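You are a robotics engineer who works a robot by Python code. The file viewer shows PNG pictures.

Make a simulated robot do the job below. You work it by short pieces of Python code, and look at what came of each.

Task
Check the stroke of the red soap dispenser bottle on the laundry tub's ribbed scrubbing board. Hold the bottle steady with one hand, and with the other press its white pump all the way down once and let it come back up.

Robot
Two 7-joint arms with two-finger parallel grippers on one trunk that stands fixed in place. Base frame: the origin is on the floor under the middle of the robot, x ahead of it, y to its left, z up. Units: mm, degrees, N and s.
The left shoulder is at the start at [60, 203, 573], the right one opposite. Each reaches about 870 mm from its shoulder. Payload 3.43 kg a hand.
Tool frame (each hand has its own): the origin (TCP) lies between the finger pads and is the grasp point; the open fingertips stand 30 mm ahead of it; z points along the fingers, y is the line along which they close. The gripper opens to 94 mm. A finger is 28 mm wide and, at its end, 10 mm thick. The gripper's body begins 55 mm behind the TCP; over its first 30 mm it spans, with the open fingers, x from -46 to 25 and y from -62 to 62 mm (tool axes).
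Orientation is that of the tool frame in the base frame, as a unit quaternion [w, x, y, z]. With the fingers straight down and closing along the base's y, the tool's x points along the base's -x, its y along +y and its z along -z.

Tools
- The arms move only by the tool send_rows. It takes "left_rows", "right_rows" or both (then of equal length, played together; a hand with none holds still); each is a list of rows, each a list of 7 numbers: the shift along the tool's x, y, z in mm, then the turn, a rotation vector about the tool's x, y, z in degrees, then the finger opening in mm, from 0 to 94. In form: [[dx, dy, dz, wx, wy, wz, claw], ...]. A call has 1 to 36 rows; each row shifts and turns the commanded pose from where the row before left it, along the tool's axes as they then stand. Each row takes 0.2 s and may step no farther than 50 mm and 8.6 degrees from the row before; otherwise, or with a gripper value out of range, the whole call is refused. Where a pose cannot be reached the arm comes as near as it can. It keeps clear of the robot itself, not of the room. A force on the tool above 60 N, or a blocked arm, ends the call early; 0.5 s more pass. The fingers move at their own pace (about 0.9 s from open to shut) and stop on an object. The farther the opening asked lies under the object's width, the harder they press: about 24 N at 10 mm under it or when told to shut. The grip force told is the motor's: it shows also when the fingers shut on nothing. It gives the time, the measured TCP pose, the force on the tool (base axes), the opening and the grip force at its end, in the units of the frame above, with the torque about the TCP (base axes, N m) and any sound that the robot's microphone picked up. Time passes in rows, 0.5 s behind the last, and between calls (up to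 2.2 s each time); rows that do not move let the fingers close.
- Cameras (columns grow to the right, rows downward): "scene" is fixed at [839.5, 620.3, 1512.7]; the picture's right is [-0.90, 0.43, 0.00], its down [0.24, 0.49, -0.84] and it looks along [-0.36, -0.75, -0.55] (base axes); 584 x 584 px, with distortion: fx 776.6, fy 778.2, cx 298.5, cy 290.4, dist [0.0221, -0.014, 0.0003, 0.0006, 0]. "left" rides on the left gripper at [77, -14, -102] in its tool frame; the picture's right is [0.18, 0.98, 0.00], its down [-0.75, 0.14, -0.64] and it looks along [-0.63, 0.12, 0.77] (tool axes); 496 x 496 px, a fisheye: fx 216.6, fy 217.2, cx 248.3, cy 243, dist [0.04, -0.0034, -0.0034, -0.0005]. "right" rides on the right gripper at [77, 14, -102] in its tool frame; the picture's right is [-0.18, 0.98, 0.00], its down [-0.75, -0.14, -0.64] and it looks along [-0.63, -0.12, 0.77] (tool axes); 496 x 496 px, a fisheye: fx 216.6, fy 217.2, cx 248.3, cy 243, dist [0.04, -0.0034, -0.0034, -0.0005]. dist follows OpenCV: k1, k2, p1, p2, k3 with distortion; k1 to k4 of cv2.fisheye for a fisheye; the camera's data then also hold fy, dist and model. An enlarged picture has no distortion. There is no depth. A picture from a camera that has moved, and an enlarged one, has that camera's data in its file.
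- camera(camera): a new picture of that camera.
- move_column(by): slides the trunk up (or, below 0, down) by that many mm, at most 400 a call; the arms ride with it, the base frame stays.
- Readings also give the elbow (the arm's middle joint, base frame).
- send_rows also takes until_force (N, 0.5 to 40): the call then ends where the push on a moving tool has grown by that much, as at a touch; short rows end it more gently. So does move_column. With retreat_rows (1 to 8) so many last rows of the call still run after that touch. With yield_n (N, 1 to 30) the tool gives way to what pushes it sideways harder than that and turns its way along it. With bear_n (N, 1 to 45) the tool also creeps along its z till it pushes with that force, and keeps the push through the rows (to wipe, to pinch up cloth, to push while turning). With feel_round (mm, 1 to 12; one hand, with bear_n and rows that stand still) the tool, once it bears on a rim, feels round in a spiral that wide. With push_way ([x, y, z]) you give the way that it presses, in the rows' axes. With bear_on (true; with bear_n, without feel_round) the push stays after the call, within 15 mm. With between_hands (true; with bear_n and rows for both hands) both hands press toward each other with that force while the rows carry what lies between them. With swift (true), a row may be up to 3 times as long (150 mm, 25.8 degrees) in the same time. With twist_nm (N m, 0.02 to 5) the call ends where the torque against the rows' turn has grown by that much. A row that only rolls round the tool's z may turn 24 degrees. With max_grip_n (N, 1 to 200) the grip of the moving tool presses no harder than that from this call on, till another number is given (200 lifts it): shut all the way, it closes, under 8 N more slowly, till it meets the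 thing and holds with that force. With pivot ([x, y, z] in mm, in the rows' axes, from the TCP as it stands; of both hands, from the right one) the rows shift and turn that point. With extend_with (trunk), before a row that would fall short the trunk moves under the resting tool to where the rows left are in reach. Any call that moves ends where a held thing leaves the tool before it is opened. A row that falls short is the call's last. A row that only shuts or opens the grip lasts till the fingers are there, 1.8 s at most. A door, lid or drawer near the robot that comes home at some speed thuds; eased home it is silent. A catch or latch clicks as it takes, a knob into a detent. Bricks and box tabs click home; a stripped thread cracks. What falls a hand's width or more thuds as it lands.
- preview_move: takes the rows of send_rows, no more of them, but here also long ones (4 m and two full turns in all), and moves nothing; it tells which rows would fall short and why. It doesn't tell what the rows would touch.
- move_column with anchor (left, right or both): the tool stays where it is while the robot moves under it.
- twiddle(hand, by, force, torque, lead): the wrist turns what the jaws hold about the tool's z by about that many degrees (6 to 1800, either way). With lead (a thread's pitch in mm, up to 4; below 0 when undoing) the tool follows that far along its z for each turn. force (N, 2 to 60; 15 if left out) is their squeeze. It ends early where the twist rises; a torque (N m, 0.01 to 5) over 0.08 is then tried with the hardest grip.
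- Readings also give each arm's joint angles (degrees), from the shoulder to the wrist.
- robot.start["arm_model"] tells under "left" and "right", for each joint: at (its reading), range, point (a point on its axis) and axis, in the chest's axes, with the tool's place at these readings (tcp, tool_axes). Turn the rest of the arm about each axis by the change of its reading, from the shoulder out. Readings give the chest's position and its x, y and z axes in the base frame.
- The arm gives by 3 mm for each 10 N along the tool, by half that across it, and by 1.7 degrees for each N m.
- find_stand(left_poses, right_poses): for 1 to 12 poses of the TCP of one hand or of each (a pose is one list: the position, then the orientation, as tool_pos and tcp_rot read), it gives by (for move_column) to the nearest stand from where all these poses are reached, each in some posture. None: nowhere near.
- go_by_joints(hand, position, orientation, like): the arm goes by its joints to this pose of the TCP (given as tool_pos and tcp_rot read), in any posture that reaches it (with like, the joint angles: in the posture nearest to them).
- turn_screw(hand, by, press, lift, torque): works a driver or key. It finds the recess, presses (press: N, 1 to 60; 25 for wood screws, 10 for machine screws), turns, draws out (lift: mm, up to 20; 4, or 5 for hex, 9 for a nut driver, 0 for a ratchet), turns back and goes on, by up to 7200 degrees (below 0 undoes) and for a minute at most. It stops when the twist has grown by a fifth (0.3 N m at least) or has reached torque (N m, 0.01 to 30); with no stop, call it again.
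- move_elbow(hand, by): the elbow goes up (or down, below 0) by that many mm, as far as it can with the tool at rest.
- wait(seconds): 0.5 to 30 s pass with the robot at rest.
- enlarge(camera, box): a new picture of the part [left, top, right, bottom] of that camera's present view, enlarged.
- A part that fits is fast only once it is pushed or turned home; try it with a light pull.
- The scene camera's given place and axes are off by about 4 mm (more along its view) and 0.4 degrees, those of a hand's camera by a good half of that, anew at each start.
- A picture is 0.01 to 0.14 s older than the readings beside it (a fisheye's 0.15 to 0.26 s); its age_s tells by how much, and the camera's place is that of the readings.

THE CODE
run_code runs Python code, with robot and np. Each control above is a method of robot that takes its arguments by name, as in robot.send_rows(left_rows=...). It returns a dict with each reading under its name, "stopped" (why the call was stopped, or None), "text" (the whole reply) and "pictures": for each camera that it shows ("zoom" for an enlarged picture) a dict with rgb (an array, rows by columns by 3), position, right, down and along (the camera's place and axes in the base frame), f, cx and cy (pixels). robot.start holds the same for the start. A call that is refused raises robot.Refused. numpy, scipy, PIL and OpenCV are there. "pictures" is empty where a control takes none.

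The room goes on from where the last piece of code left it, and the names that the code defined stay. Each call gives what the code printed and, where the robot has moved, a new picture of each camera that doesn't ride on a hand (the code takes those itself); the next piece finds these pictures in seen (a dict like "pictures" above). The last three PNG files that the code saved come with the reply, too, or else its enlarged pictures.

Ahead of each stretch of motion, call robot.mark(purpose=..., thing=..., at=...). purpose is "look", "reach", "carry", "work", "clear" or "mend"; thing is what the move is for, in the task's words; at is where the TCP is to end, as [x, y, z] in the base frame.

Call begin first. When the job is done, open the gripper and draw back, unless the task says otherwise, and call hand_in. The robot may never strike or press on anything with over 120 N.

Request:
begin()

```text
The code runs in /workdir/runs/start0.
t: 0.0
left_tool_pos: [424.8, 203.4, 857.4]
left_tcp_rot: [0.0, 0.0, 1.0, 0.0]
left_wrist_force: [-0.4, 0.6, 0.8]
left_torque: [-0.02, -0.03, -0.03]
left_finger_gap: 93.9
left_grasp_force: 0.1
left_joint angles: [-28.2, 12.6, -4.5, 59.2, -19.2, 115.2, 16.5]
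left_elbow: [158.5, 266.2, 896.2]
right_tool_pos: [424.9, -202.5, 857.5]
right_tcp_rot: [0.0, 0.0, 1.0, -0.001]
right_wrist_force: [0.3, 0.1, -0.6]
right_torque: [-0.01, 0.01, 0.0]
right_finger_gap: 93.9
right_grasp_force: 0.1
right_joint angles: [-45.2, 13.8, -28.6, 59.0, -13.9, 114.1, 11.9]
right_elbow: [152.0, -253.8, 903.6]
trunk travel left (down, up): [-128.0, 122.0]
chest position: [1.6, -0.3, 571.5]
chest axes: [[1.0, 0.0, -0.002], [0.0, 1.0, -0.0001], [0.002, 0.0001, 1.0]]
at 0 s; pictures: scene
```

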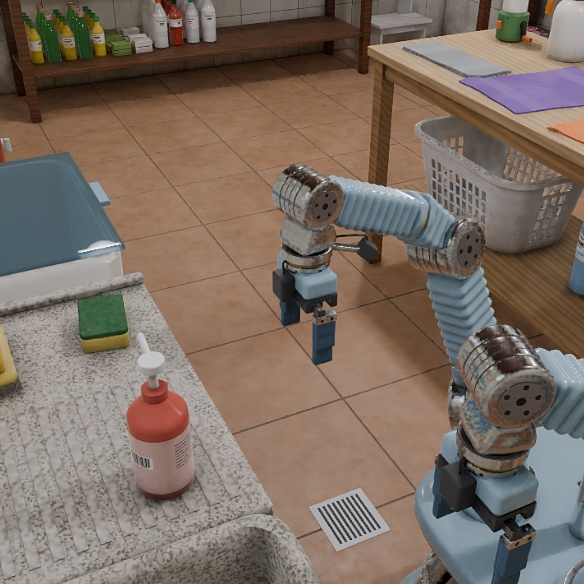

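```python
from PIL import Image
import cv2
print(robot.start.keys())
print(robot.start['arm_model'])
P={}
for c in ['scene','left','right']:
    r=robot.camera(camera=c); P[c]=r['pictures'][c]
    print({k:v for k,v in P[c].items() if k!='rgb'})
    Image.fromarray(P[c]['rgb']).resize((992,992),Image.LANCZOS).save(c+'.png')
```

```text
dict_keys(['stopped', 'text', 't', 'left_tool_pos', 'left_tcp_rot', 'left_wrist_force', 'left_torque', 'left_finger_gap', 'left_grasp_force', 'left_joint angles', 'left_elbow', 'right_tool_pos', 'right_tcp_rot', 'right_wrist_force', 'right_torque', 'right_finger_gap', 'right_grasp_force', 'right_joint angles', 'right_elbow', 'trunk travel left (down, up)', 'chest position', 'chest axes', 'pictures', 'arm_model'])
{'left': {'at': [-28.16, 12.58, -4.51, 59.23, -19.24, 115.18, 16.49], 'range': [[-129.0, 129.0], [-84.0, 118.0], [-147.0, 147.0], [2.0, 147.0], [-164.0, 164.0], [-115.0, 115.0], [-172.0, 172.0]], 'point': [[59.2, 147.3, -150.9], [58.9, 202.8, 1.2], [78.4, 227.3, 99.3], [156.8, 268.4, 325.6], [233.9, 258.1, 400.2], [420.5, 202.8, 492.4], [420.7, 202.8, 422.4]], 'axis': [[-0.0019, 0.3429, 0.9394], [0.4725, 0.8282, -0.3013], [-0.1901, -0.2381, -0.9525], [0.4033, 0.8656, -0.2969], [-0.8664, 0.2567, -0.4284], [0.2837, 0.9589, 0.001], [-0.0034, 0.0, 1.0]], 'slides': [False, False, False, False, False, False, False], 'tcp': [421.2, 202.8, 287.4], 'tool_axes': [[-1.0, -0.0001, -0.0034], [-0.0001, 1.0, 0.0], [0.0034, 0.0, -1.0]]}, 'right': {'at': [-45.21, 13.8, -28.56, 58.98, -13.87, 114.12, 11.87], 'range': [[-129.0, 129.0], [-84.0, 118.0], [-147.0, 147.0], [2.0, 147.0], [-164.0, 164.0], [-115.0, 115.0], [-172.0, 172.0]], 'point': [[59.2, -147.3, -150.9], [58.9, -202.8, 1.2], [76.0, -220.8, 101.1], [150.2, -250.8, 330.5], [228.1, -243.2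, 404.6], [420.2, -202.7, 493.4], [420.4, -202.8, 423.4]], 'axis': [[0.0019, 0.343, -0.9394], [-0.7101, 0.6618, 0.2402], [0.1661, -0.1741, 0.9706], [-0.2966, 0.9299, 0.2175], [0.8916, 0.188, 0.4121], [-0.2059, 0.9786, -0.001], [0.0038, -0.0002, -1.0]], 'slides': [False, False, False, False, False, False, False], 'tcp': [420.9, -202.8, 288.4], 'tool_axes': [[-1.0, -0.0003, -0.0038], [-0.0003, 1.0, -0.0002], [0.0038, -0.0002, -1.0]]}}
{'position': array([ 839.5,  620.3, 1512.7]), 'right': array([-0.9004,  0.435 ,  0.    ]), 'down': array([ 0.2384,  0.4935, -0.8365]), 'along': array([-0.3639, -0.7532, -0.548 ]), 'f': 776.6, 'cx': 298.5, 'cy': 290.4, 'fy': 778.2, 'dist': array([ 0.0221, -0.014 ,  0.0003,  0.0006,  0.    ]), 'model': 'radial', 'age_s': 0.029}
{'position': array([347.9, 187.8, 959. ]), 'right': array([-0.1841,  0.9829,  0.    ]), 'down': array([0.7549, 0.1414, 0.6404]), 'along': array([ 0.6295,  0.118 , -0.768 ]), 'f': 216.6, 'cx': 248.3, 'cy': 243.0, 'fy': 217.2, 'dist': array([ 0.04  , -0.0034, -0.0034, -0.0005]), 'model': 'fisheye', 'age_s': 0.189}
{'position': array([ 347.1, -189.5,  959.3]), 'right': array([ 0.1841,  0.9829, -0.001 ]), 'down': array([ 0.7545, -0.1407,  0.6411]), 'along': array([ 0.6299, -0.1189, -0.7675]), 'f': 216.6, 'cx': 248.3, 'cy': 243.0, 'fy': 217.2, 'dist': array([ 0.04  , -0.0034, -0.0034, -0.0005]), 'model': 'fisheye', 'age_s': 0.18}
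at 0 s; pictures: scene.png, left.png, right.png
```

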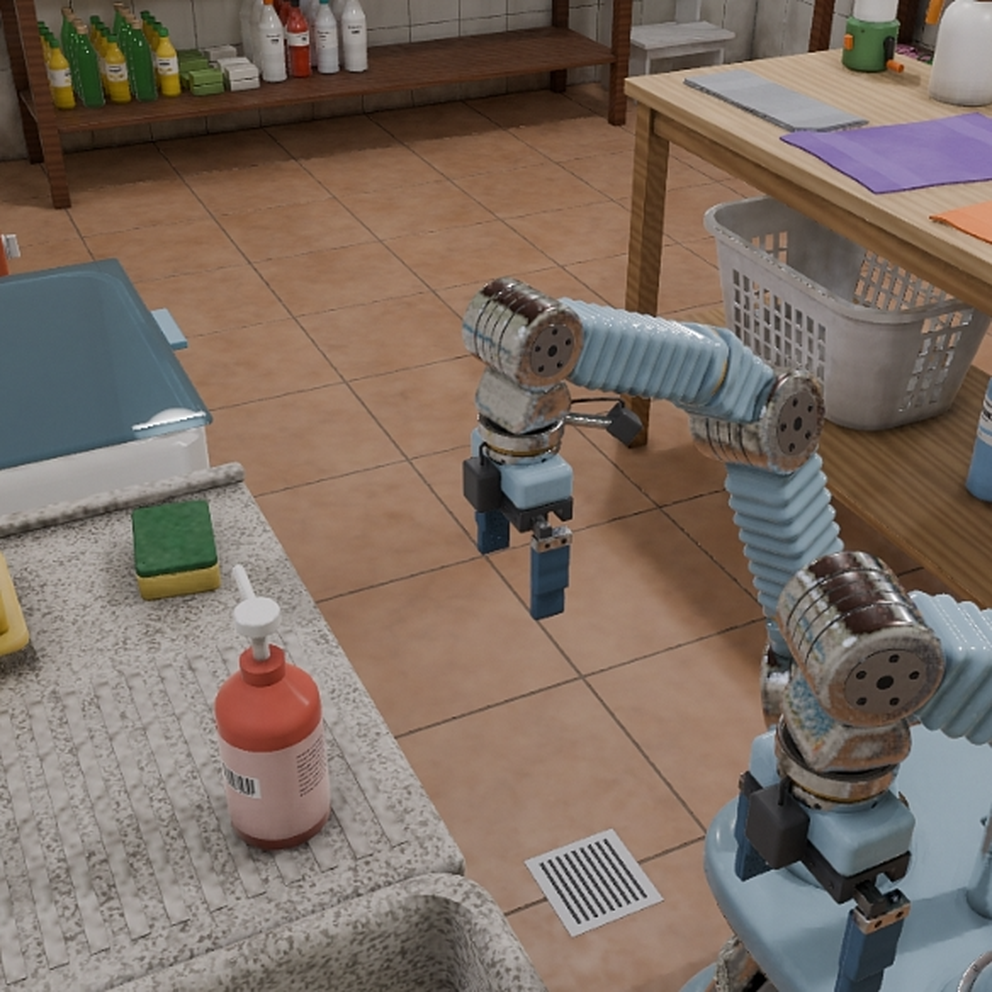

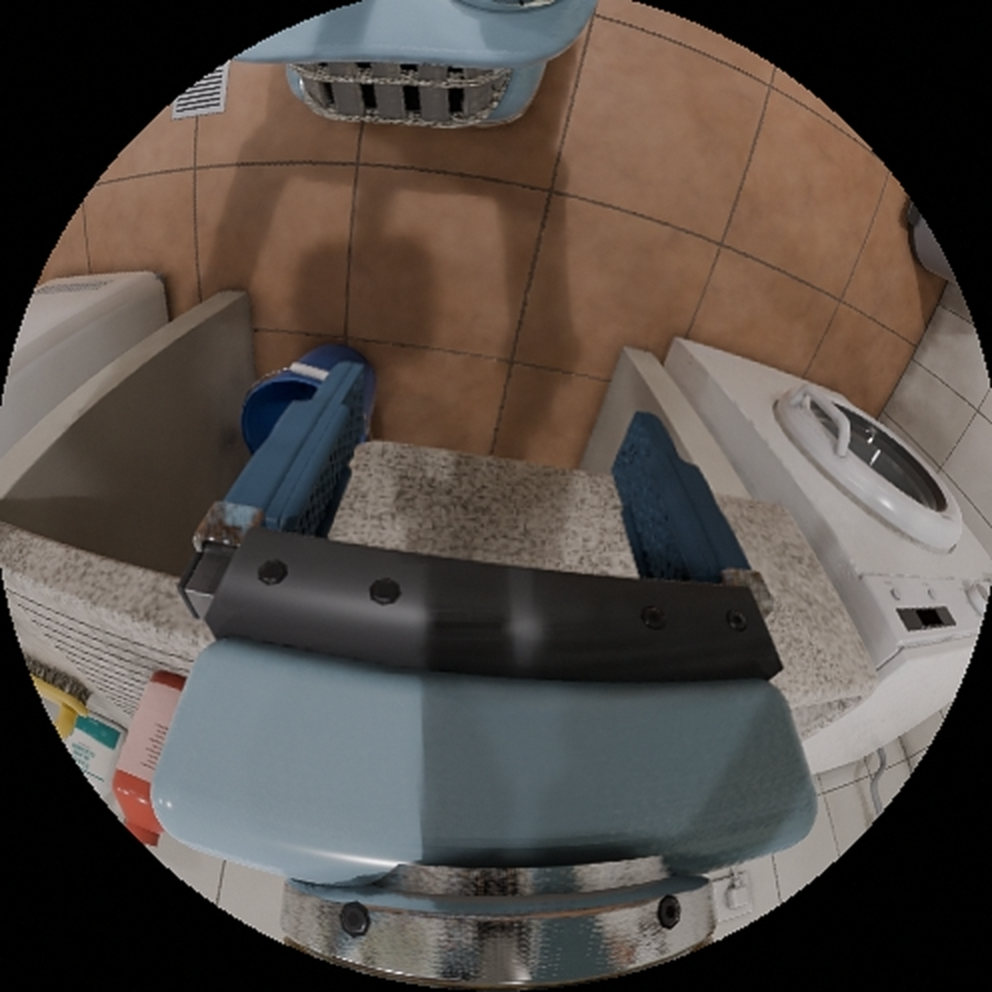

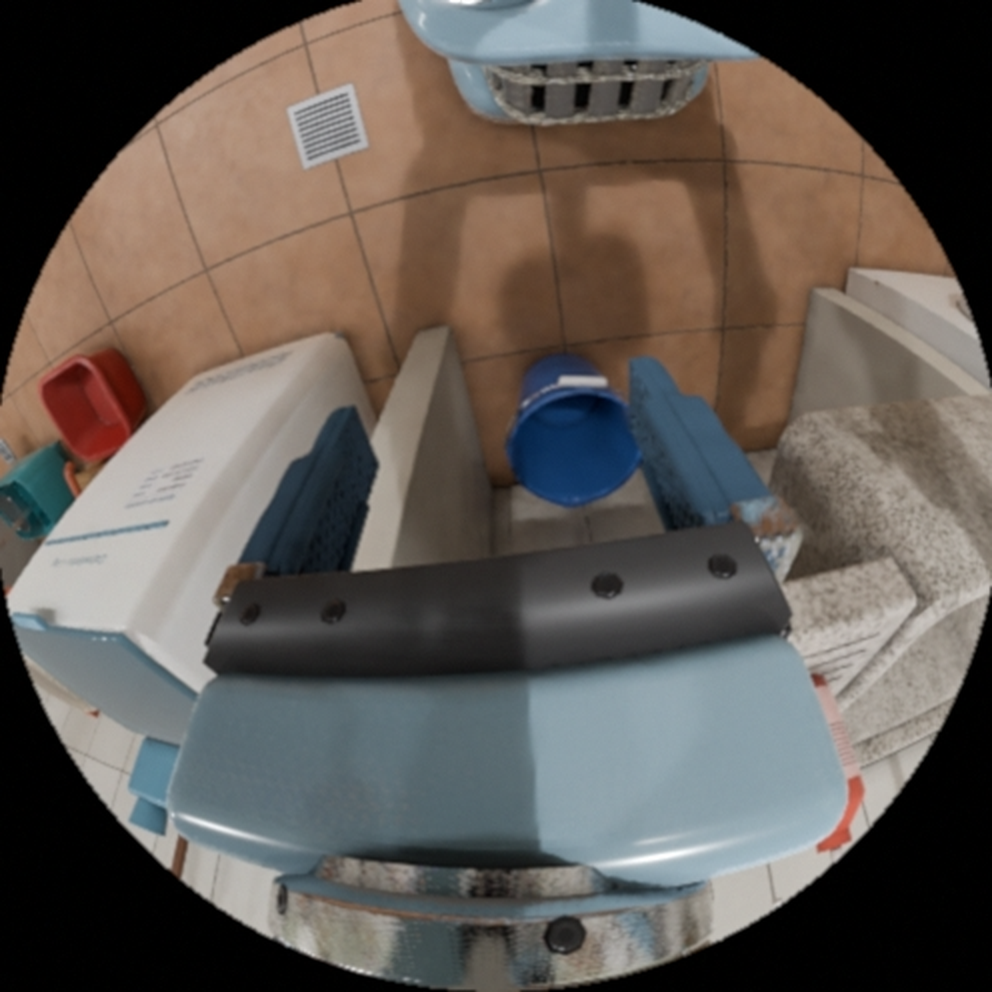

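```python
Z={}
for c,box in [('scene',[90,315,240,515]),('left',[40,320,140,440]),('right',[380,320,470,440])]:
    r=robot.enlarge(camera=c,box=box); Z[c]=r['pictures']['zoom']
    print(c,Z[c]['rgb'].shape,{k:v for k,v in Z[c].items() if k!='rgb'})
    Image.fromarray(Z[c]['rgb']).save('z'+c+'.png')
```

```text
scene (584, 584, 3) {'position': array([ 839.5,  620.3, 1512.7]), 'right': array([-0.9004,  0.435 ,  0.    ]), 'down': array([ 0.2384,  0.4935, -0.8365]), 'along': array([-0.3639, -0.7532, -0.548 ]), 'f': 2277.3, 'cx': 682.9, 'cy': -72.0, 'age_s': 0.029}
left (496, 496, 3) {'position': array([347.9, 187.8, 959. ]), 'right': array([-0.1841,  0.9829,  0.    ]), 'down': array([0.7549, 0.1414, 0.6404]), 'along': array([ 0.6295,  0.118 , -0.768 ]), 'f': 284.3, 'cx': 609.4, 'cy': -113.7, 'age_s': 0.189}
right (496, 496, 3) {'position': array([ 347.1, -189.5,  959.3]), 'right': array([ 0.1841,  0.9829, -0.001 ]), 'down': array([ 0.7545, -0.1407,  0.6411]), 'along': array([ 0.6299, -0.1189, -0.7675]), 'f': 287.1, 'cx': -119.8, 'cy': -119.8, 'age_s': 0.18}
at 0 s; pictures: zscene.png, zleft.png, zright.png
```

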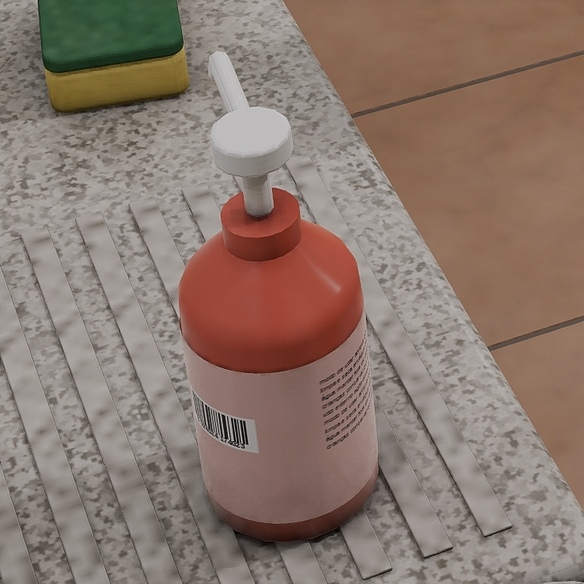

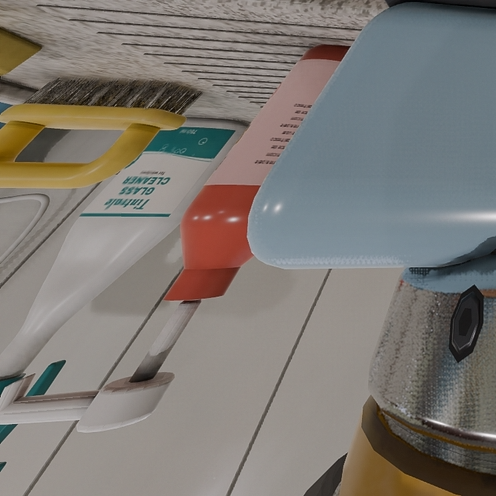

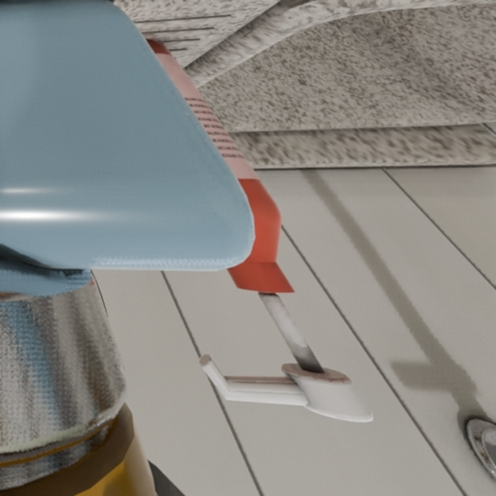

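```python
def ray(p,u,v):
    if p.get('model')=='fisheye':
        K=np.array([[p['f'],0,p['cx']],[0,p['fy'],p['cy']],[0,0,1]])
        xy=cv2.fisheye.undistortPoints(np.array([[[u,v]]],float),K,np.array(p['dist']))[0,0]
    elif p.get('model')=='radial':
        K=np.array([[p['f'],0,p['cx']],[0,p['fy'],p['cy']],[0,0,1]])
        xy=cv2.undistortPoints(np.array([[[u,v]]],float),K,np.array(p['dist']))[0,0]
    else:
        xy=np.array([(u-p['cx'])/p['f'],(v-p['cy'])/p['f']])
    d=p['right']*xy[0]+p['down']*xy[1]+p['along']
    return np.array(p['position']),d/np.linalg.norm(d)
def tri(*rs):
    A=np.zeros((3,3));b=np.zeros(3)
    for o,d in rs:
        M=np.eye(3)-np.outer(d,d);A+=M;b+=M@o
    x=np.linalg.solve(A,b)
    return x.round(1),[round(float(np.linalg.norm(np.cross(x-o,d))),1) for o,d in rs]
def proj(p,X):
    d=np.array(X)-p['position']
    return np.array([p['cx']+p['f']*(d@p['right'])/(d@p['along']),p['cy']+p['f']*(d@p['down'])/(d@p['along'])])
def atz(r,z):
    o,d=r; return (o+d*(z-o[2])/d[2]).round(1)
print('collar',tri(ray(Z['scene'],259,209),ray(Z['left'],184,299),ray(Z['right'],267,292)))
print('collar LR',tri(ray(Z['left'],184,299),ray(Z['right'],267,292)))
print('under LR',tri(ray(Z['left'],142,377),ray(Z['right'],314,371)))
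print('top',tri(ray(Z['scene'],251,131),ray(Z['left'],115,425),ray(Z['right'],340,414)))
print('nozzle',tri(ray(Z['scene'],217,58),ray(Z['right'],228,396)))
for c in Z:
    Image.fromarray(Z[c]['rgb']).resize((1168,1168) if c=='scene' else (992,992),Image.LANCZOS).save('z'+c+'.png')
```

```text
collar (array([700.9, -10.4, 985.6]), [4.2, 4.1, 2.0])
collar LR (array([695.1, -11.3, 986.6]), [0.5, 0.5])
under LR (array([ 699.1,   -9.2, 1011.8]), [0.2, 0.2])
top (array([ 702.4,   -7.1, 1023.2]), [3.3, 2.7, 0.7])
nozzle (array([ 701.7,  -56.8, 1019.4]), [1.8, 1.8])
at 0 s; pictures: zscene.png, zleft.png, zright.png
```

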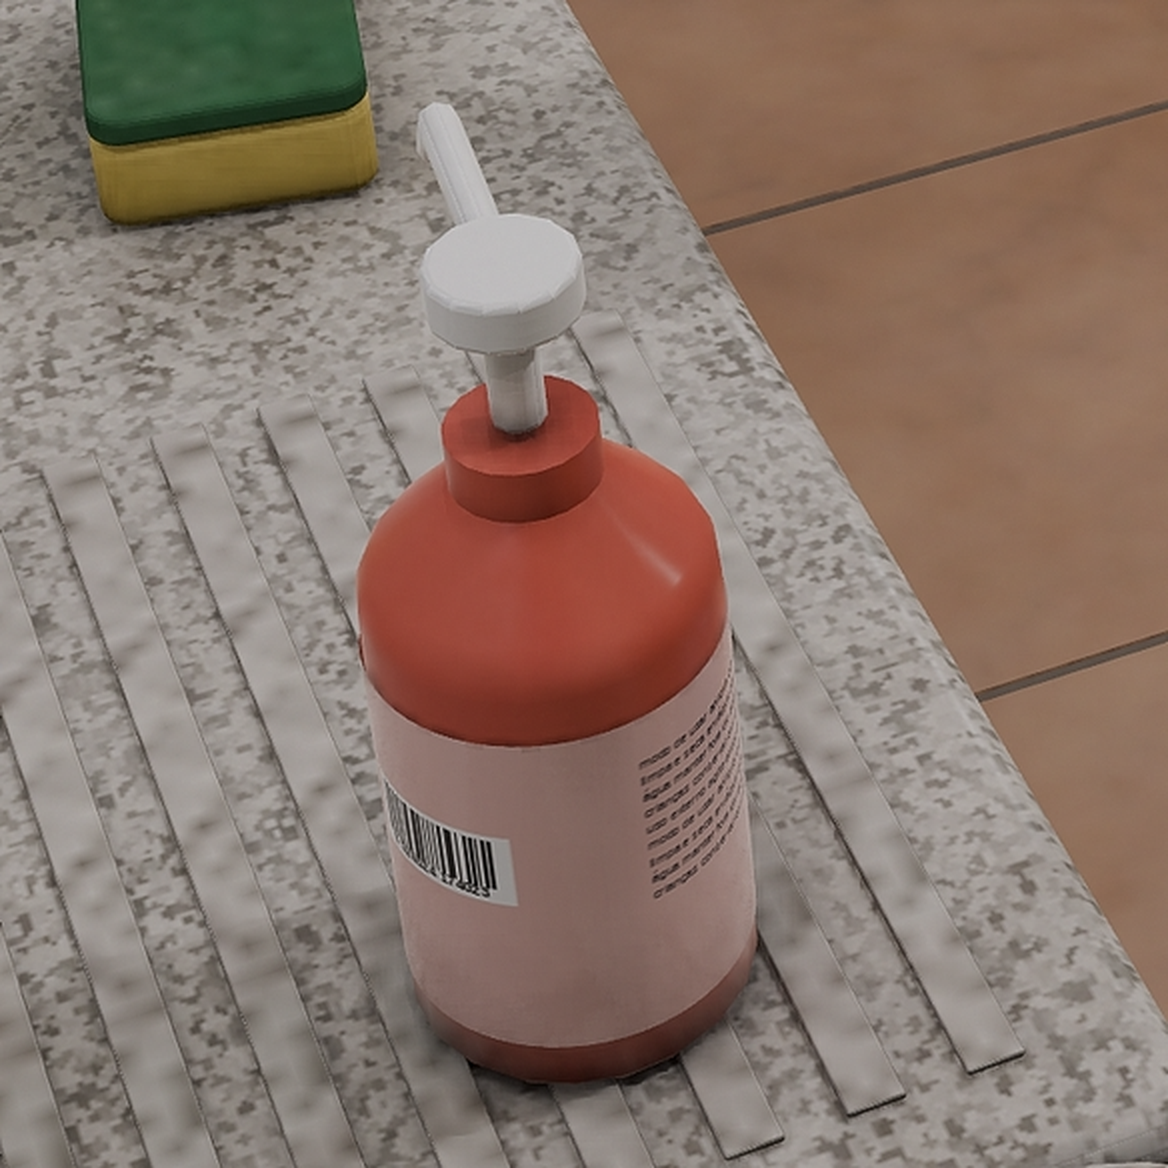

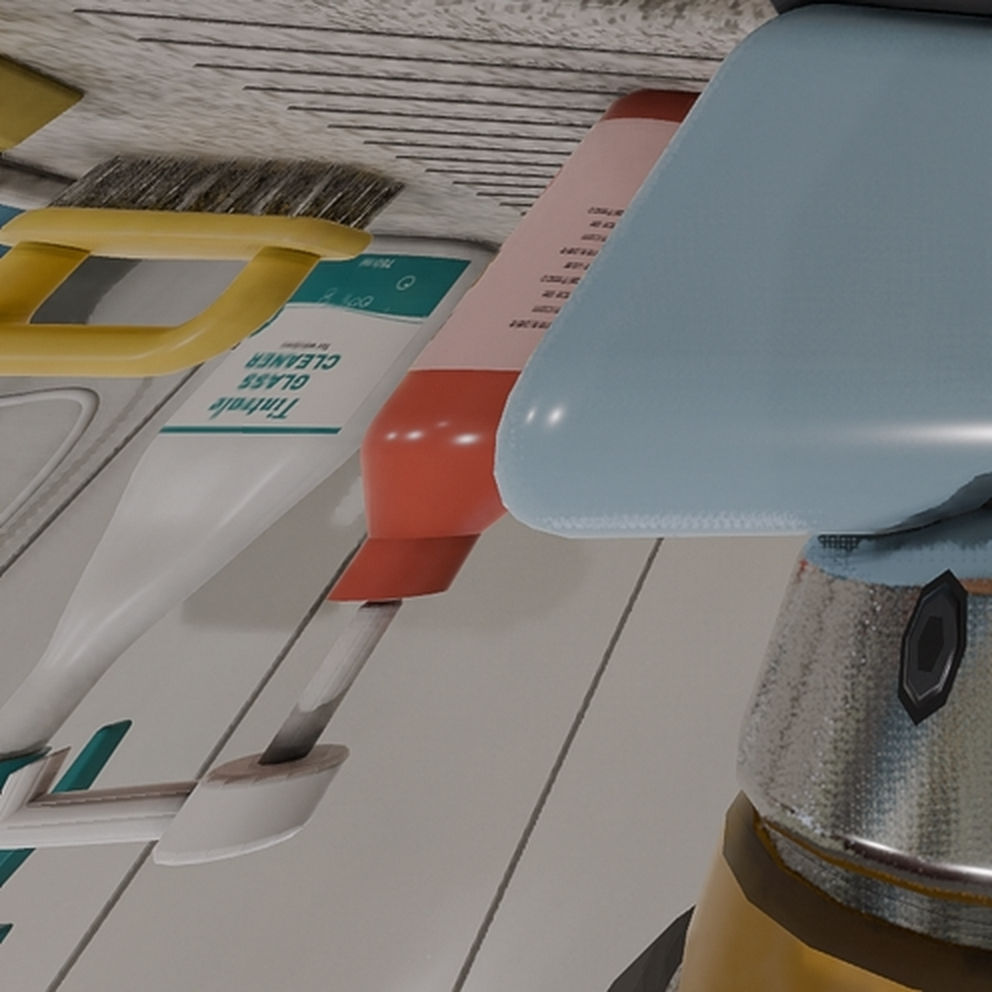

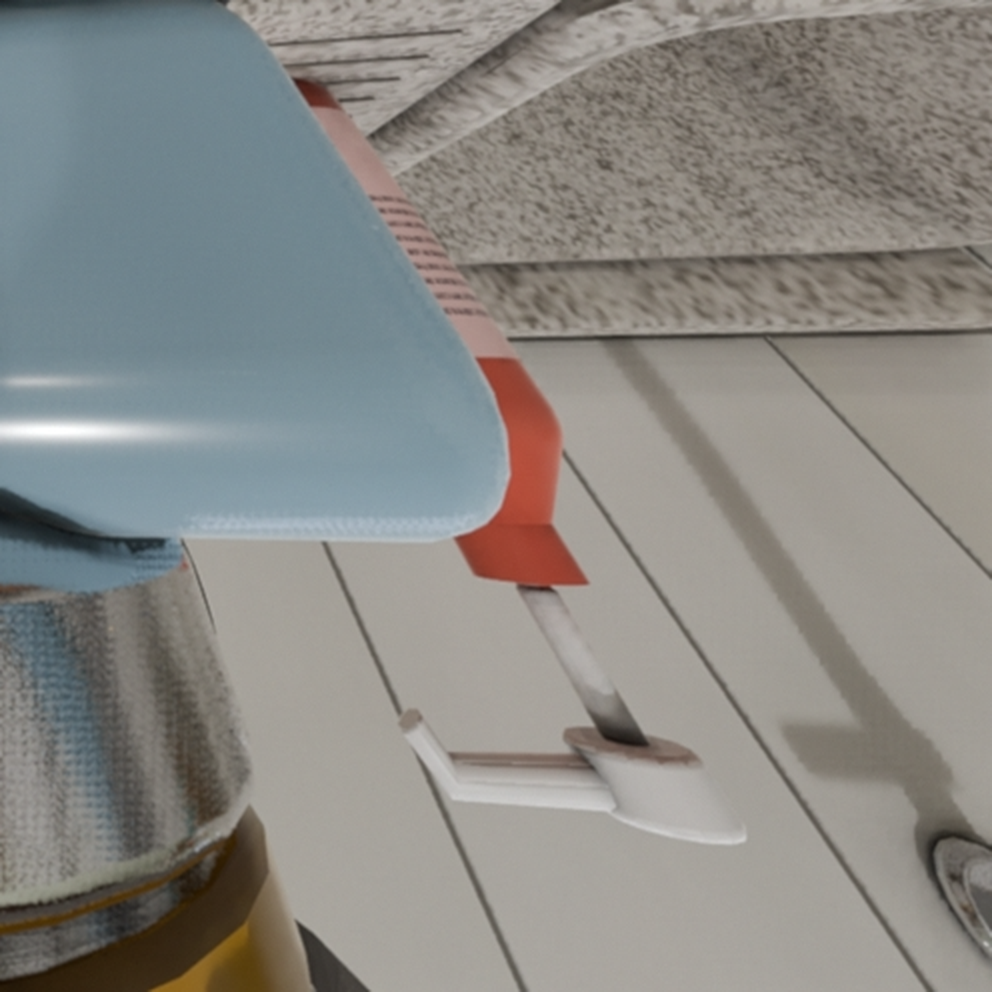

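```python
from PIL import ImageDraw
def overlay(p,circles,scale=2,name='o.png',pts=[]):
    im=Image.fromarray(p['rgb']); im=im.resize((im.width*scale,im.height*scale),Image.LANCZOS); d=ImageDraw.Draw(im)
    for (x,y,z,r) in circles:
        q=[tuple((proj(p,[x+r*np.cos(a),y+r*np.sin(a),z])+0.5)*scale) for a in np.linspace(0,2*np.pi,60)]
        d.line(q,fill=(0,255,255),width=1)
    for X in pts:
        u,v=(proj(p,X)+0.5)*scale; d.ellipse([u-3,v-3,u+3,v+3],outline=(255,0,255))
    im.save(name)
S=Z['scene']
for z in [1020,1023,1026]: print(z,atz(ray(S,251,131),z))
ax=atz(ray(S,251,131),1023)
for z in range(820,860,5): print(z,atz(ray(S,293,490),z),proj(S,[ax[0],ax[1],z]).round())
cs=[(ax[0],ax[1],z,r) for z,r in [(1023,14),(1012,14),(986,14),(972,14),(933,33.5),(840,33.5)]]
overlay(S,cs,name='o1.png')
cs=[(699,-9.5,z,r) for z,r in [(1023,14),(1012,14),(986,14),(972,14),(933,33.5),(840,33.5)]]
overlay(Z['left'],cs,name='o2.png');overlay(Z['right'],cs,name='o3.png')
for uv in [(143,283),(200,380),(272,508),(270,518),(310,570),(200,528),(105,335),(100,305),(10,380)]:
    print(uv,atz(ray(P['scene'],*uv),840))
```

```text
1020 [ 703.5   -6.3 1020. ]
1023 [ 704.3   -2.4 1023. ]
1026 [ 705.1    1.4 1026. ]
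820 [700.9 -27.8 820. ] [305. 537.]
825 [701.9 -23.1 825. ] [303. 528.]
830 [702.9 -18.5 830. ] [302. 519.]
835 [703.9 -13.8 835. ] [301. 510.]
840 [704.9  -9.1 840. ] [300. 501.]
845 [705.9  -4.4 845. ] [299. 492.]
850 [7.069e+02 2.000e-01 8.500e+02] [298. 483.]
855 [707.9   4.9 855. ] [296. 474.]
(143, 283) [ 607.8 -432.2  840. ]
(200, 380) [ 607.4 -164.5  840. ]
(272, 508) [610.   77.7 840. ]
(270, 518) [617.6  89.5 840. ]
(310, 570) [608.  167.9 840. ]
(200, 528) [690.9  69.  840. ]
(105, 335) [ 697.1 -320.4  840. ]
(100, 305) [ 684.9 -400.2  840. ]
(10, 380) [ 836.5 -275.7  840. ]
at 0 s; pictures: o1.png, o2.png, o3.png
```

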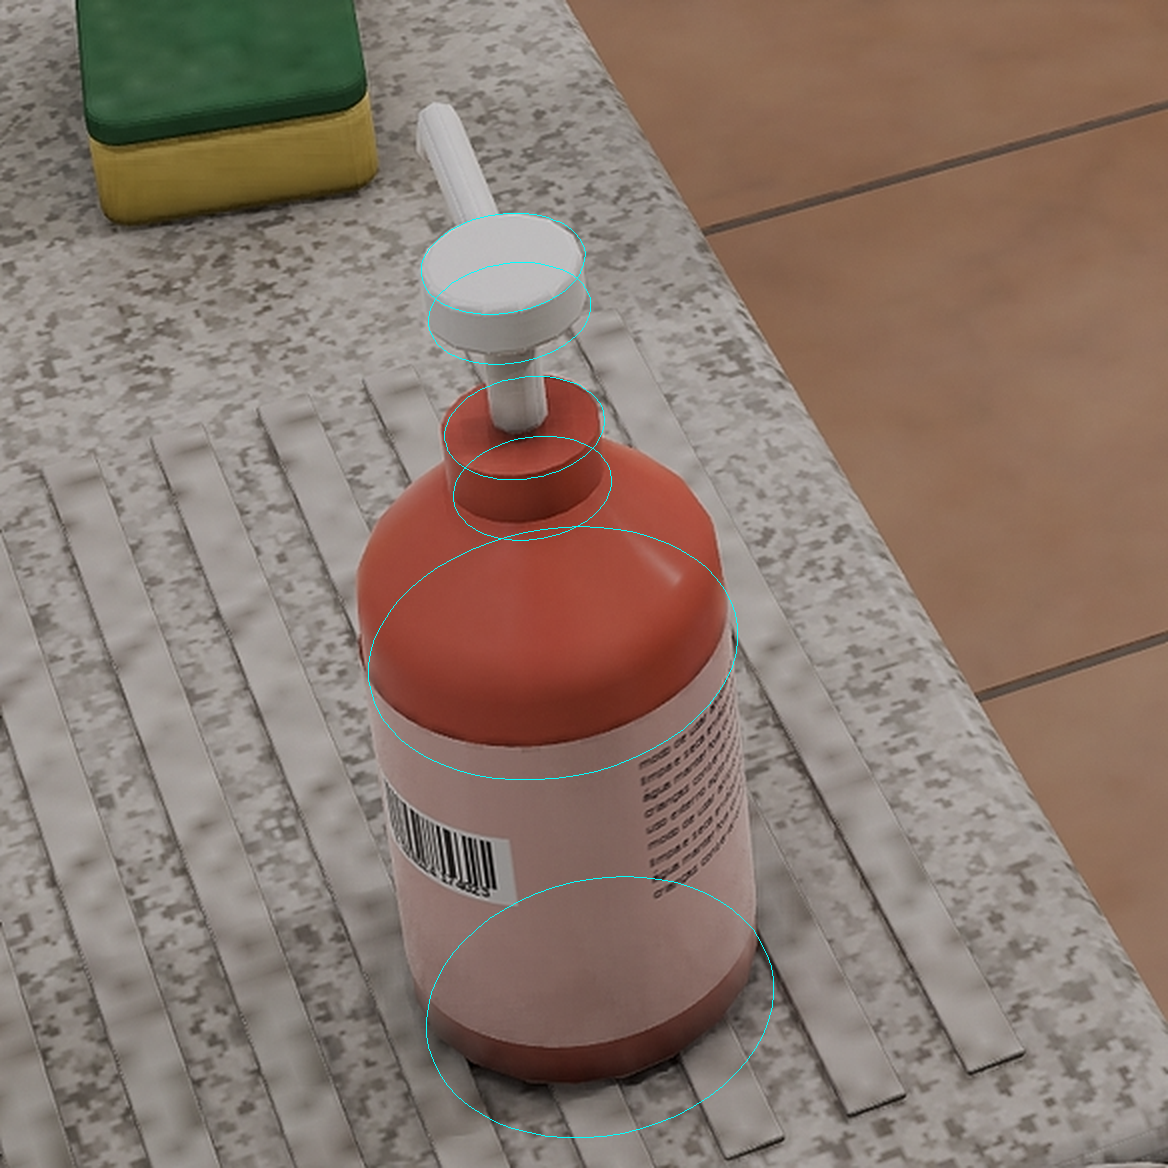

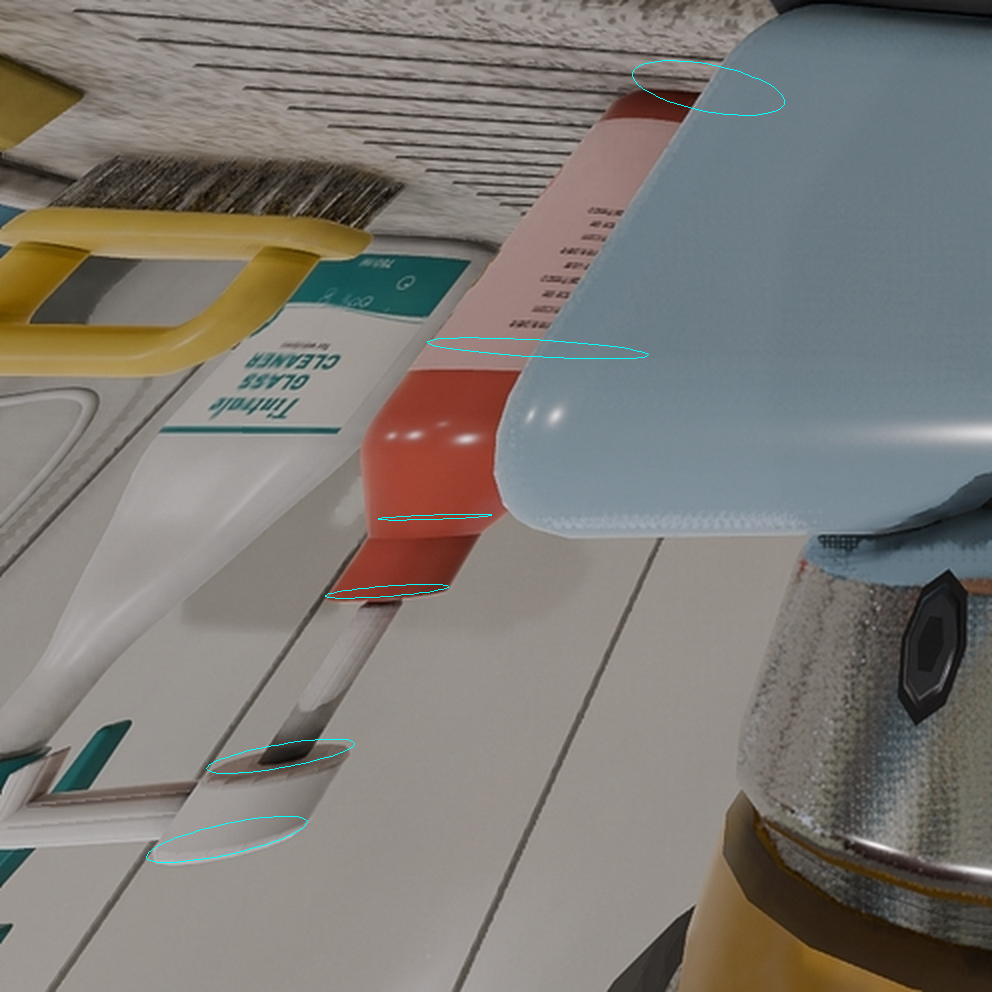

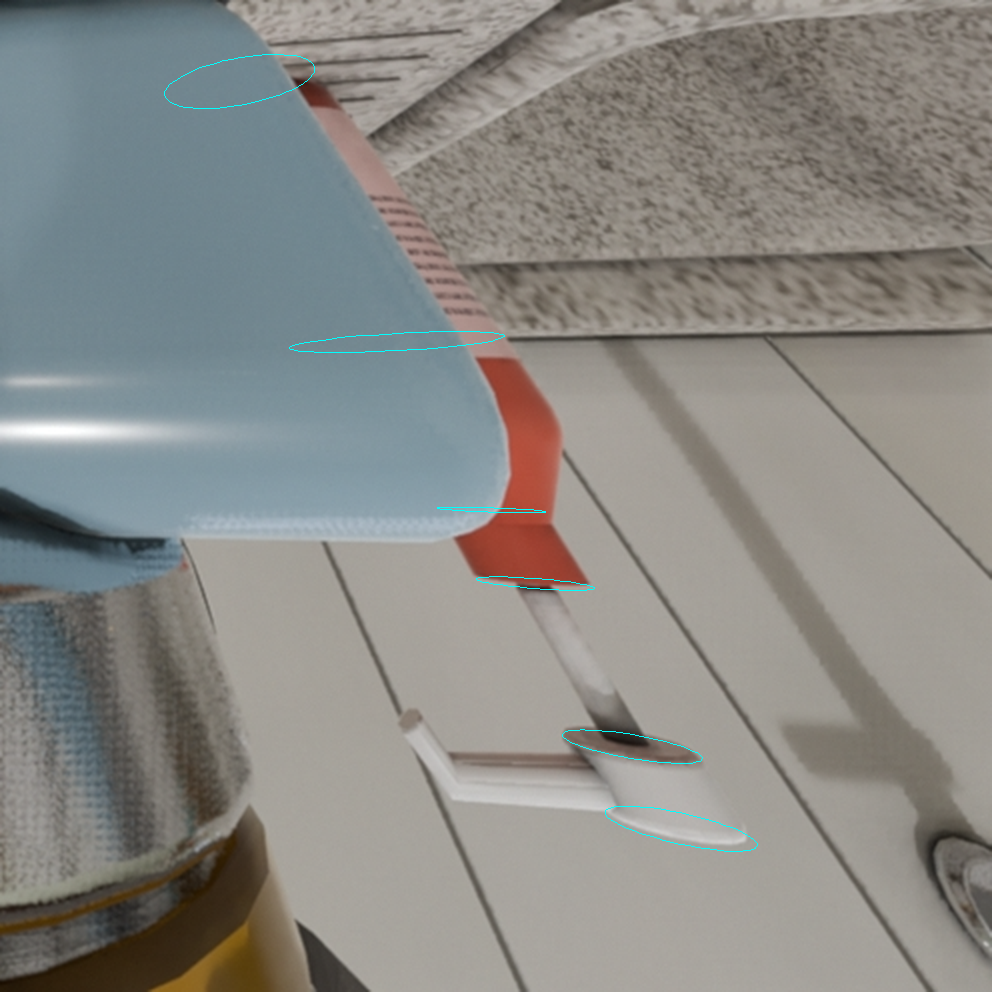

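```python
from scipy.spatial.transform import Rotation as Rot, Slerp
def ori(yaw,pitch):
    a,p=np.radians([yaw,pitch])
    z=np.array([np.cos(p)*np.cos(a),np.cos(p)*np.sin(a),-np.sin(p)]);y=np.array([-np.sin(a),np.cos(a),0])
    return np.column_stack([np.cross(y,z),y,z])
def quat(R):
    q=Rot.from_matrix(R).as_quat(); return [float(q[3]),*map(float,q[:3])]
def mat(q): return Rot.from_quat([q[1],q[2],q[3],q[0]]).as_matrix()
def pose(r,h): return np.array(r[h+'_tool_pos'],float),mat(r[h+'_tcp_rot'])
def torows(p,R,seq):
    rows=[]
    for q,Q,g in seq:
        rows.append([*map(float,R.T@(q-p)),*map(float,Rot.from_matrix(R.T@Q).as_rotvec(degrees=True)),float(g)]);p,R=q,Q
    return rows
def path(p,R,q,Q,n,g0,g1,ease=True,bow=np.zeros(3)):
    sl=Slerp([0,1],Rot.from_matrix([R,Q]));out=[]
    for i in range(1,n+1):
        t=i/n; s=(0.5*t+0.5*(3*t*t-2*t**3)) if ease else t
        out.append((p+(q-p)*s+bow*4*s*(1-s),sl(min(s,1)).as_matrix(),g0+(g1-g0)*min(1,t*1.5)))
    return out
def show(r):
    print(r['text'])
AX=np.array([700.,-8.])
RL=ori(-30,22); RR=ori(40,12)
gL=np.array([*AX,912.])-6*ori(-30,0)[:,2]
preL=gL-95*RL[:,2]
TIP=np.array([14,0,28.])
top=np.array([*AX,1023.])
tR=top-RR@TIP
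preR=tR+np.array([0,0,25])-55*ori(40,0)[:,2]
print(gL,preL,tR,preR)
f=robot.find_stand(left_poses=[[*preL,*quat(RL)],[*gL,*quat(RL)]],right_poses=[[*preR,*quat(RR)],[*(tR+[0,0,20]),*quat(RR)],[*(tR-[0,0,30]),*quat(RR)]])
print(f['text'])
```

```text
[694.80384758  -5.         912.        ] [618.52219423  39.04123309 947.58762637] [ 681.24924738  -23.73374961 1042.51559375] [ 639.11680301  -59.08706814 1067.51559375]
by: None
at 0 s; pictures: scene
```

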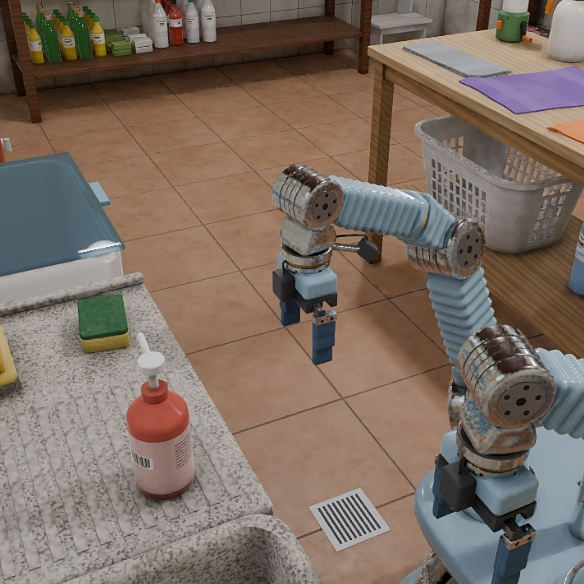

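```python
print('L',robot.find_stand(left_poses=[[*preL,*quat(RL)],[*gL,*quat(RL)]])['text'])
for yaw in [15,30,40]:
  for pit in [0,6,12]:
    R_=ori(yaw,pit);t=top-R_@TIP
    print('R',yaw,pit,robot.find_stand(right_poses=[[*(t+[0,0,15]),*quat(R_)],[*(t-[0,0,30]),*quat(R_)]])['text'])
```

```text
L by: 100.0
R 15 0 by: 100.0
R 15 6 by: 100.0
R 15 12 by: 100.0
R 30 0 by: 100.0
R 30 6 by: 100.0
R 30 12 by: 100.0
R 40 0 by: 100.0
R 40 6 by: 100.0
R 40 12 by: None
at 0 s; pictures: scene
```

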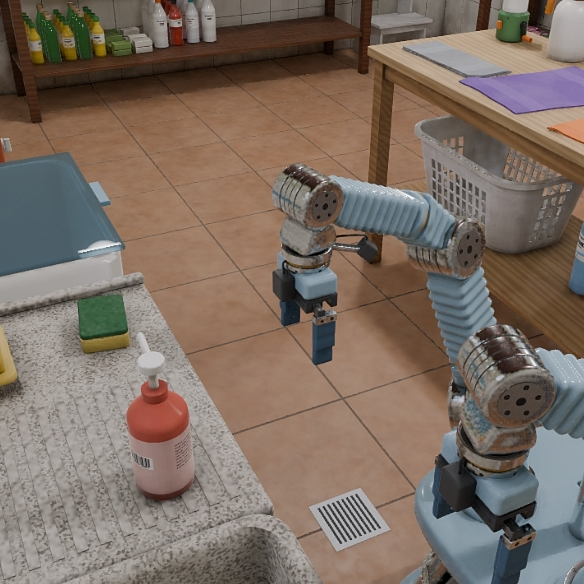

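```python
RL=ori(-32,22); RR=ori(35,8)
gL=np.array([*AX,913.])-6*ori(-32,0)[:,2]
preL=gL-90*RL[:,2]
tR=top-RR@TIP
preR=tR+np.array([0,0,20])-55*ori(35,0)[:,2]
print(robot.find_stand(left_poses=[[*preL,*quat(RL)],[*gL,*quat(RL)]],right_poses=[[*preR,*quat(RR)],[*(tR+[0,0,12]),*quat(RR)],[*(tR-[0,0,30]),*quat(RR)]])['text'])
robot.mark(purpose='reach',thing='red soap dispenser bottle',at=[425,203,967])
r=robot.move_column(by=110); show(r)
pl,Rl=pose(r,'left');pr,Rr=pose(r,'right')
n=16
sl=path(pl,Rl,preL,RL,n,94,94); sr=path(pr,Rr,preR,RR,n,94,0)
rowsL=torows(pl,Rl,sl);rowsR=torows(pr,Rr,sr)
print(max(np.linalg.norm(x[3:6]) for x in rowsL+rowsR))
pv=robot.preview_move(left_rows=rowsL+torows(preL,RL,[(gL,RL,94)]*3),right_rows=rowsR+torows(preR,RR,[(preR,RR,0),(tR+[0,0,12],RR,0),(tR-[0,0,28],RR,0)]));show(pv)
```

```text
by: 100.0
t: 1.8
left_tool_pos: [425.5, 202.2, 965.2]
left_tcp_rot: [-0.001, 0.0, 1.0, 0.0]
left_wrist_force: [-0.8, 0.4, 0.0]
left_torque: [0.03, 0.01, 0.02]
left_finger_gap: 93.9
left_grasp_force: 0.0
left_joint angles: [-28.6, 12.6, -5.1, 59.2, -19.1, 115.2, 16.4]
left_elbow: [158.4, 265.8, 1006.5]
right_tool_pos: [424.3, -202.8, 967.9]
right_tcp_rot: [-0.001, 0.0, 1.0, -0.001]
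right_wrist_force: [0.2, -0.2, 0.8]
right_torque: [0.01, 0.02, 0.01]
right_finger_gap: 93.9
right_grasp_force: 0.1
right_joint angles: [-45.3, 13.8, -28.7, 58.9, -13.8, 114.2, 11.8]
right_elbow: [151.6, -251.1, 1012.7]
trunk travel left (down, up): [-238.0, 12.0]
chest position: [1.6, 0.8, 681.1]
chest axes: [[1.0, 0.0, -0.0021], [0.0, 1.0, 0.0], [0.0021, 0.0, 1.0]]
6.858449828270739
every row is in reach
at 2 s; pictures: scene
```

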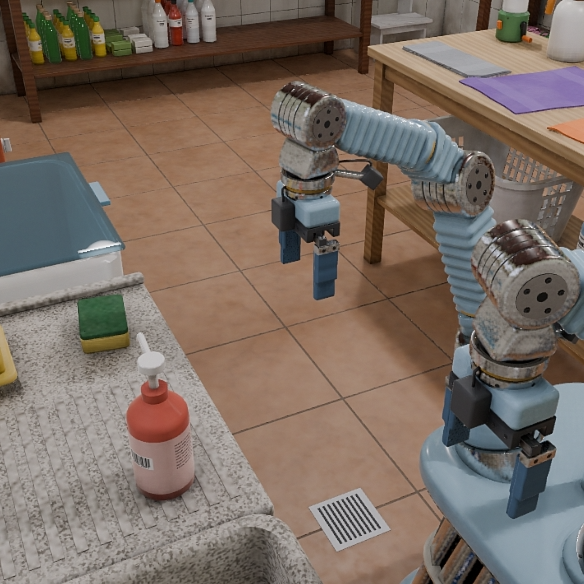

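```python
robot.mark(purpose='reach',thing='red soap dispenser bottle',at=[float(v) for v in preL])
r=robot.send_rows(left_rows=rowsL,right_rows=rowsR); show(r)
P2={}
for c in ['left','right']:
    P2[c]=robot.camera(camera=c)['pictures'][c]
    Image.fromarray(P2[c]['rgb']).resize((992,992),Image.LANCZOS).save(c+'.png')
```

```text
t: 6.3
left_tool_pos: [622.3, 39.3, 951.0]
left_tcp_rot: [0.54, 0.227, 0.796, -0.153]
left_wrist_force: [-0.1, -0.2, 0.5]
left_torque: [-0.04, -0.02, -0.01]
left_finger_gap: 93.9
left_grasp_force: 0.1
left_joint angles: [-19.4, 13.9, 5.7, 86.4, -6.7, 20.9, -13.9]
left_elbow: [172.8, 275.0, 1002.0]
right_tool_pos: [632.2, -56.0, 1062.0]
right_tcp_rot: [0.625, -0.227, 0.72, 0.199]
right_wrist_force: [0.3, -0.2, -0.3]
right_torque: [-0.01, -0.02, -0.01]
right_finger_gap: 0.0
right_grasp_force: 19.0
right_joint angles: [-26.7, 14.9, -5.3, 72.1, 23.8, 23.8, -40.9]
right_elbow: [170.9, -263.6, 1005.0]
left joints allow a turn about the tool's z of: [200.0, -240.0]
right joints allow a turn about the tool's z of: [240.0, -190.0]
trunk travel left (down, up): [-238.0, 12.0]
chest position: [1.8, 0.8, 681.1]
chest axes: [[1.0, 0.0, -0.0023], [0.0, 1.0, 0.0], [0.0023, 0.0, 1.0]]
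at 6 s; pictures: scene, left.png, right.png
```

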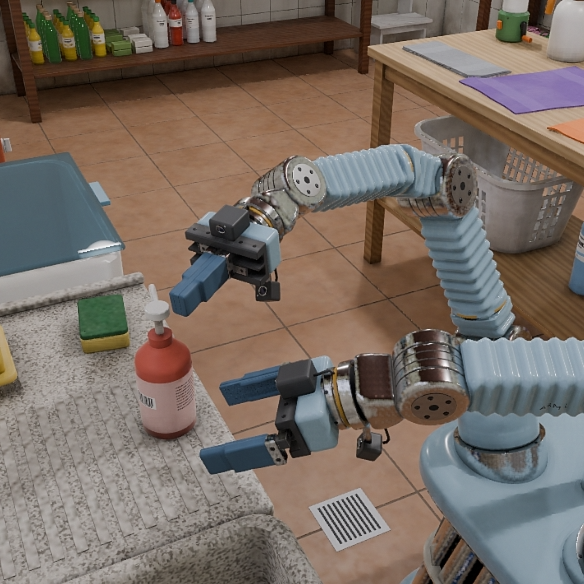

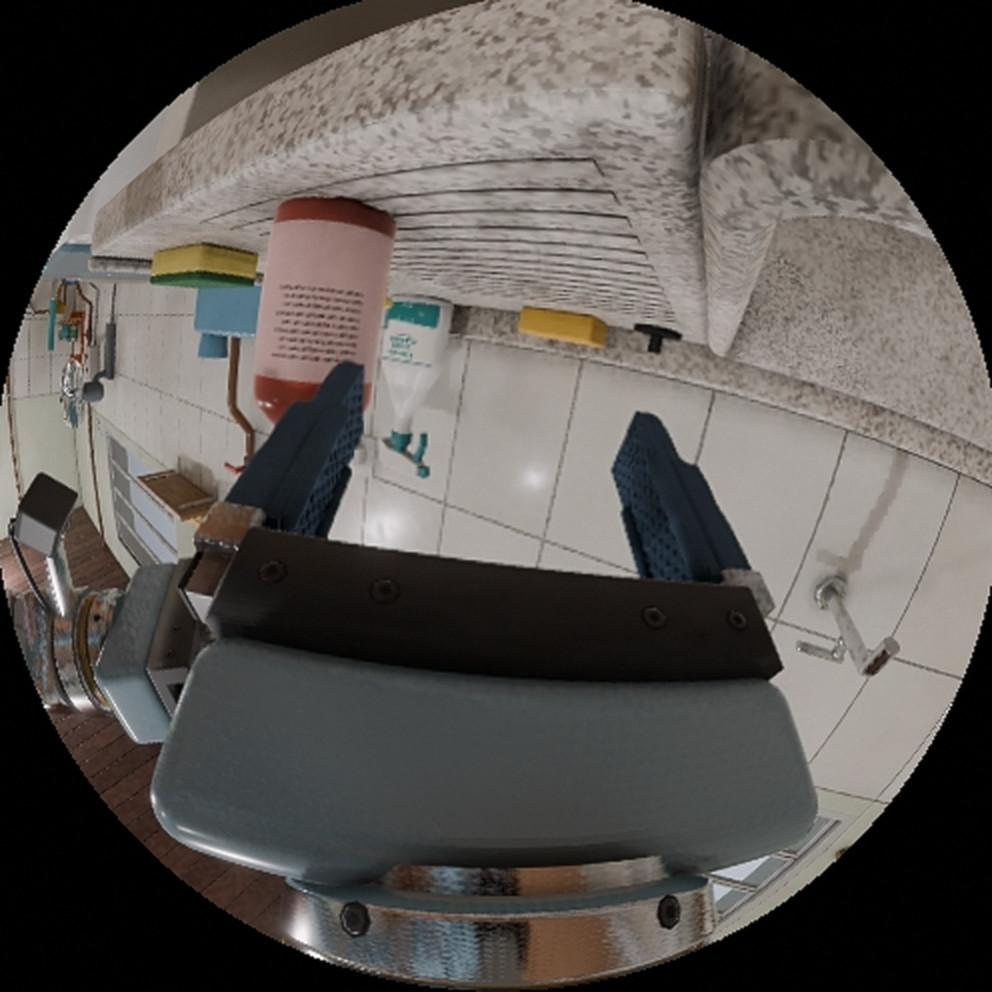

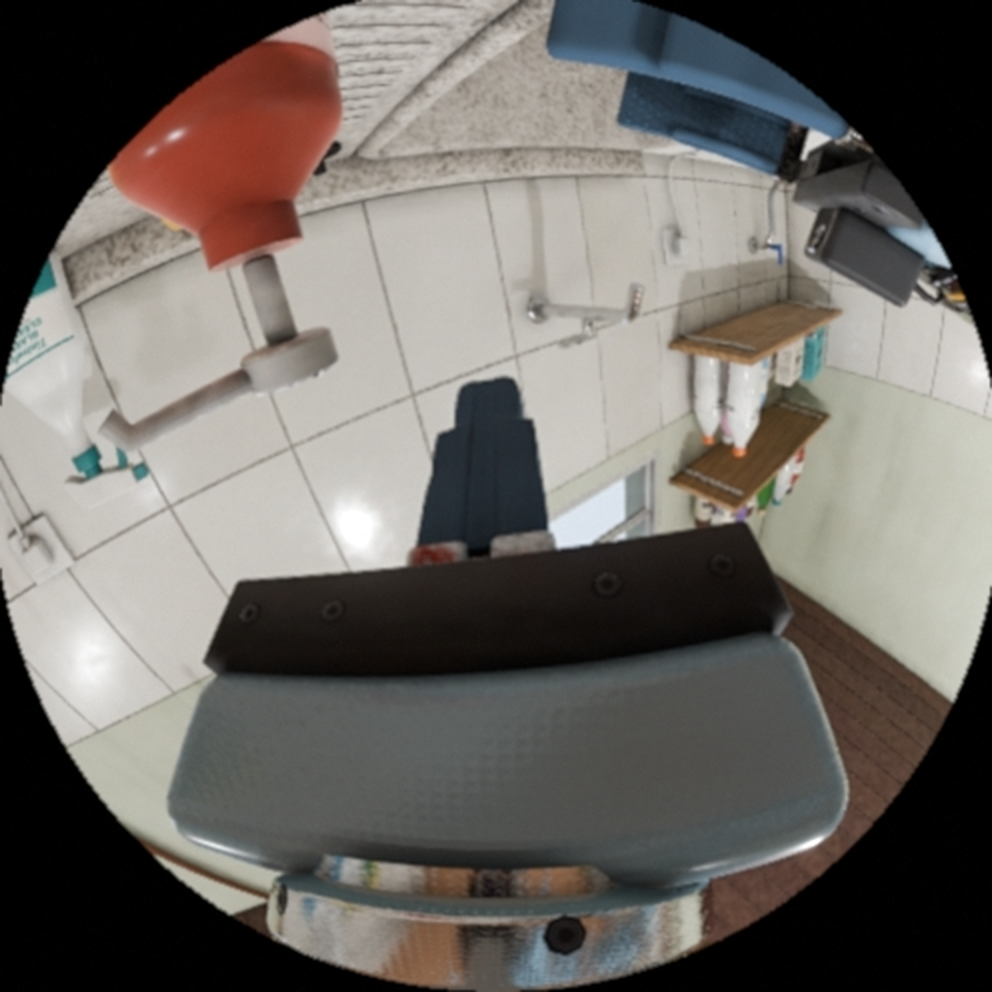

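```python
Z2={}
for c,box in [('scene',[90,270,270,450]),('left',[100,80,240,230]),('right',[35,10,200,240])]:
    rr=robot.enlarge(camera=c,box=box); Z2[c]=rr['pictures']['zoom']
    print(c,rr['text'][:60],{k:v for k,v in Z2[c].items() if k!='rgb'})
    im=Image.fromarray(Z2[c]['rgb']); im.resize((im.width*2,im.height*2),Image.LANCZOS).save('z'+c+'.png')
```

```text
scene 3.25 times; it has an f, cx and cy of its own {'position': array([ 839.5,  620.3, 1512.7]), 'right': array([-0.9004,  0.435 ,  0.    ]), 'down': array([ 0.2384,  0.4935, -0.8365]), 'along': array([-0.3639, -0.7532, -0.548 ]), 'f': 2523.4, 'cx': 676.6, 'cy': 66.5, 'age_s': 0.045}
left 2.18 times; it has an f, cx and cy of its own {'position': array([510.1,  93.5, 916.3]), 'right': array([ 0.4611,  0.8712, -0.1688]), 'down': array([-0.1948,  0.285 ,  0.9385]), 'along': array([ 0.8657, -0.3999,  0.3012]), 'f': 471.5, 'cx': 496.1, 'cy': 524.1, 'age_s': 0.205}
right 1.07 times; it has an f, cx and cy of its own {'position': array([ 532. , -108.9, 1001.3]), 'right': array([-0.5437,  0.8188,  0.1842]), 'down': array([-0.3527, -0.422 ,  0.8351]), 'along': array([0.7615, 0.3892, 0.5182]), 'f': 232.8, 'cx': 499.0, 'cy': 499.0, 'age_s': 0.196}
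at 6 s; pictures: zscene.png, zleft.png, zright.png
```

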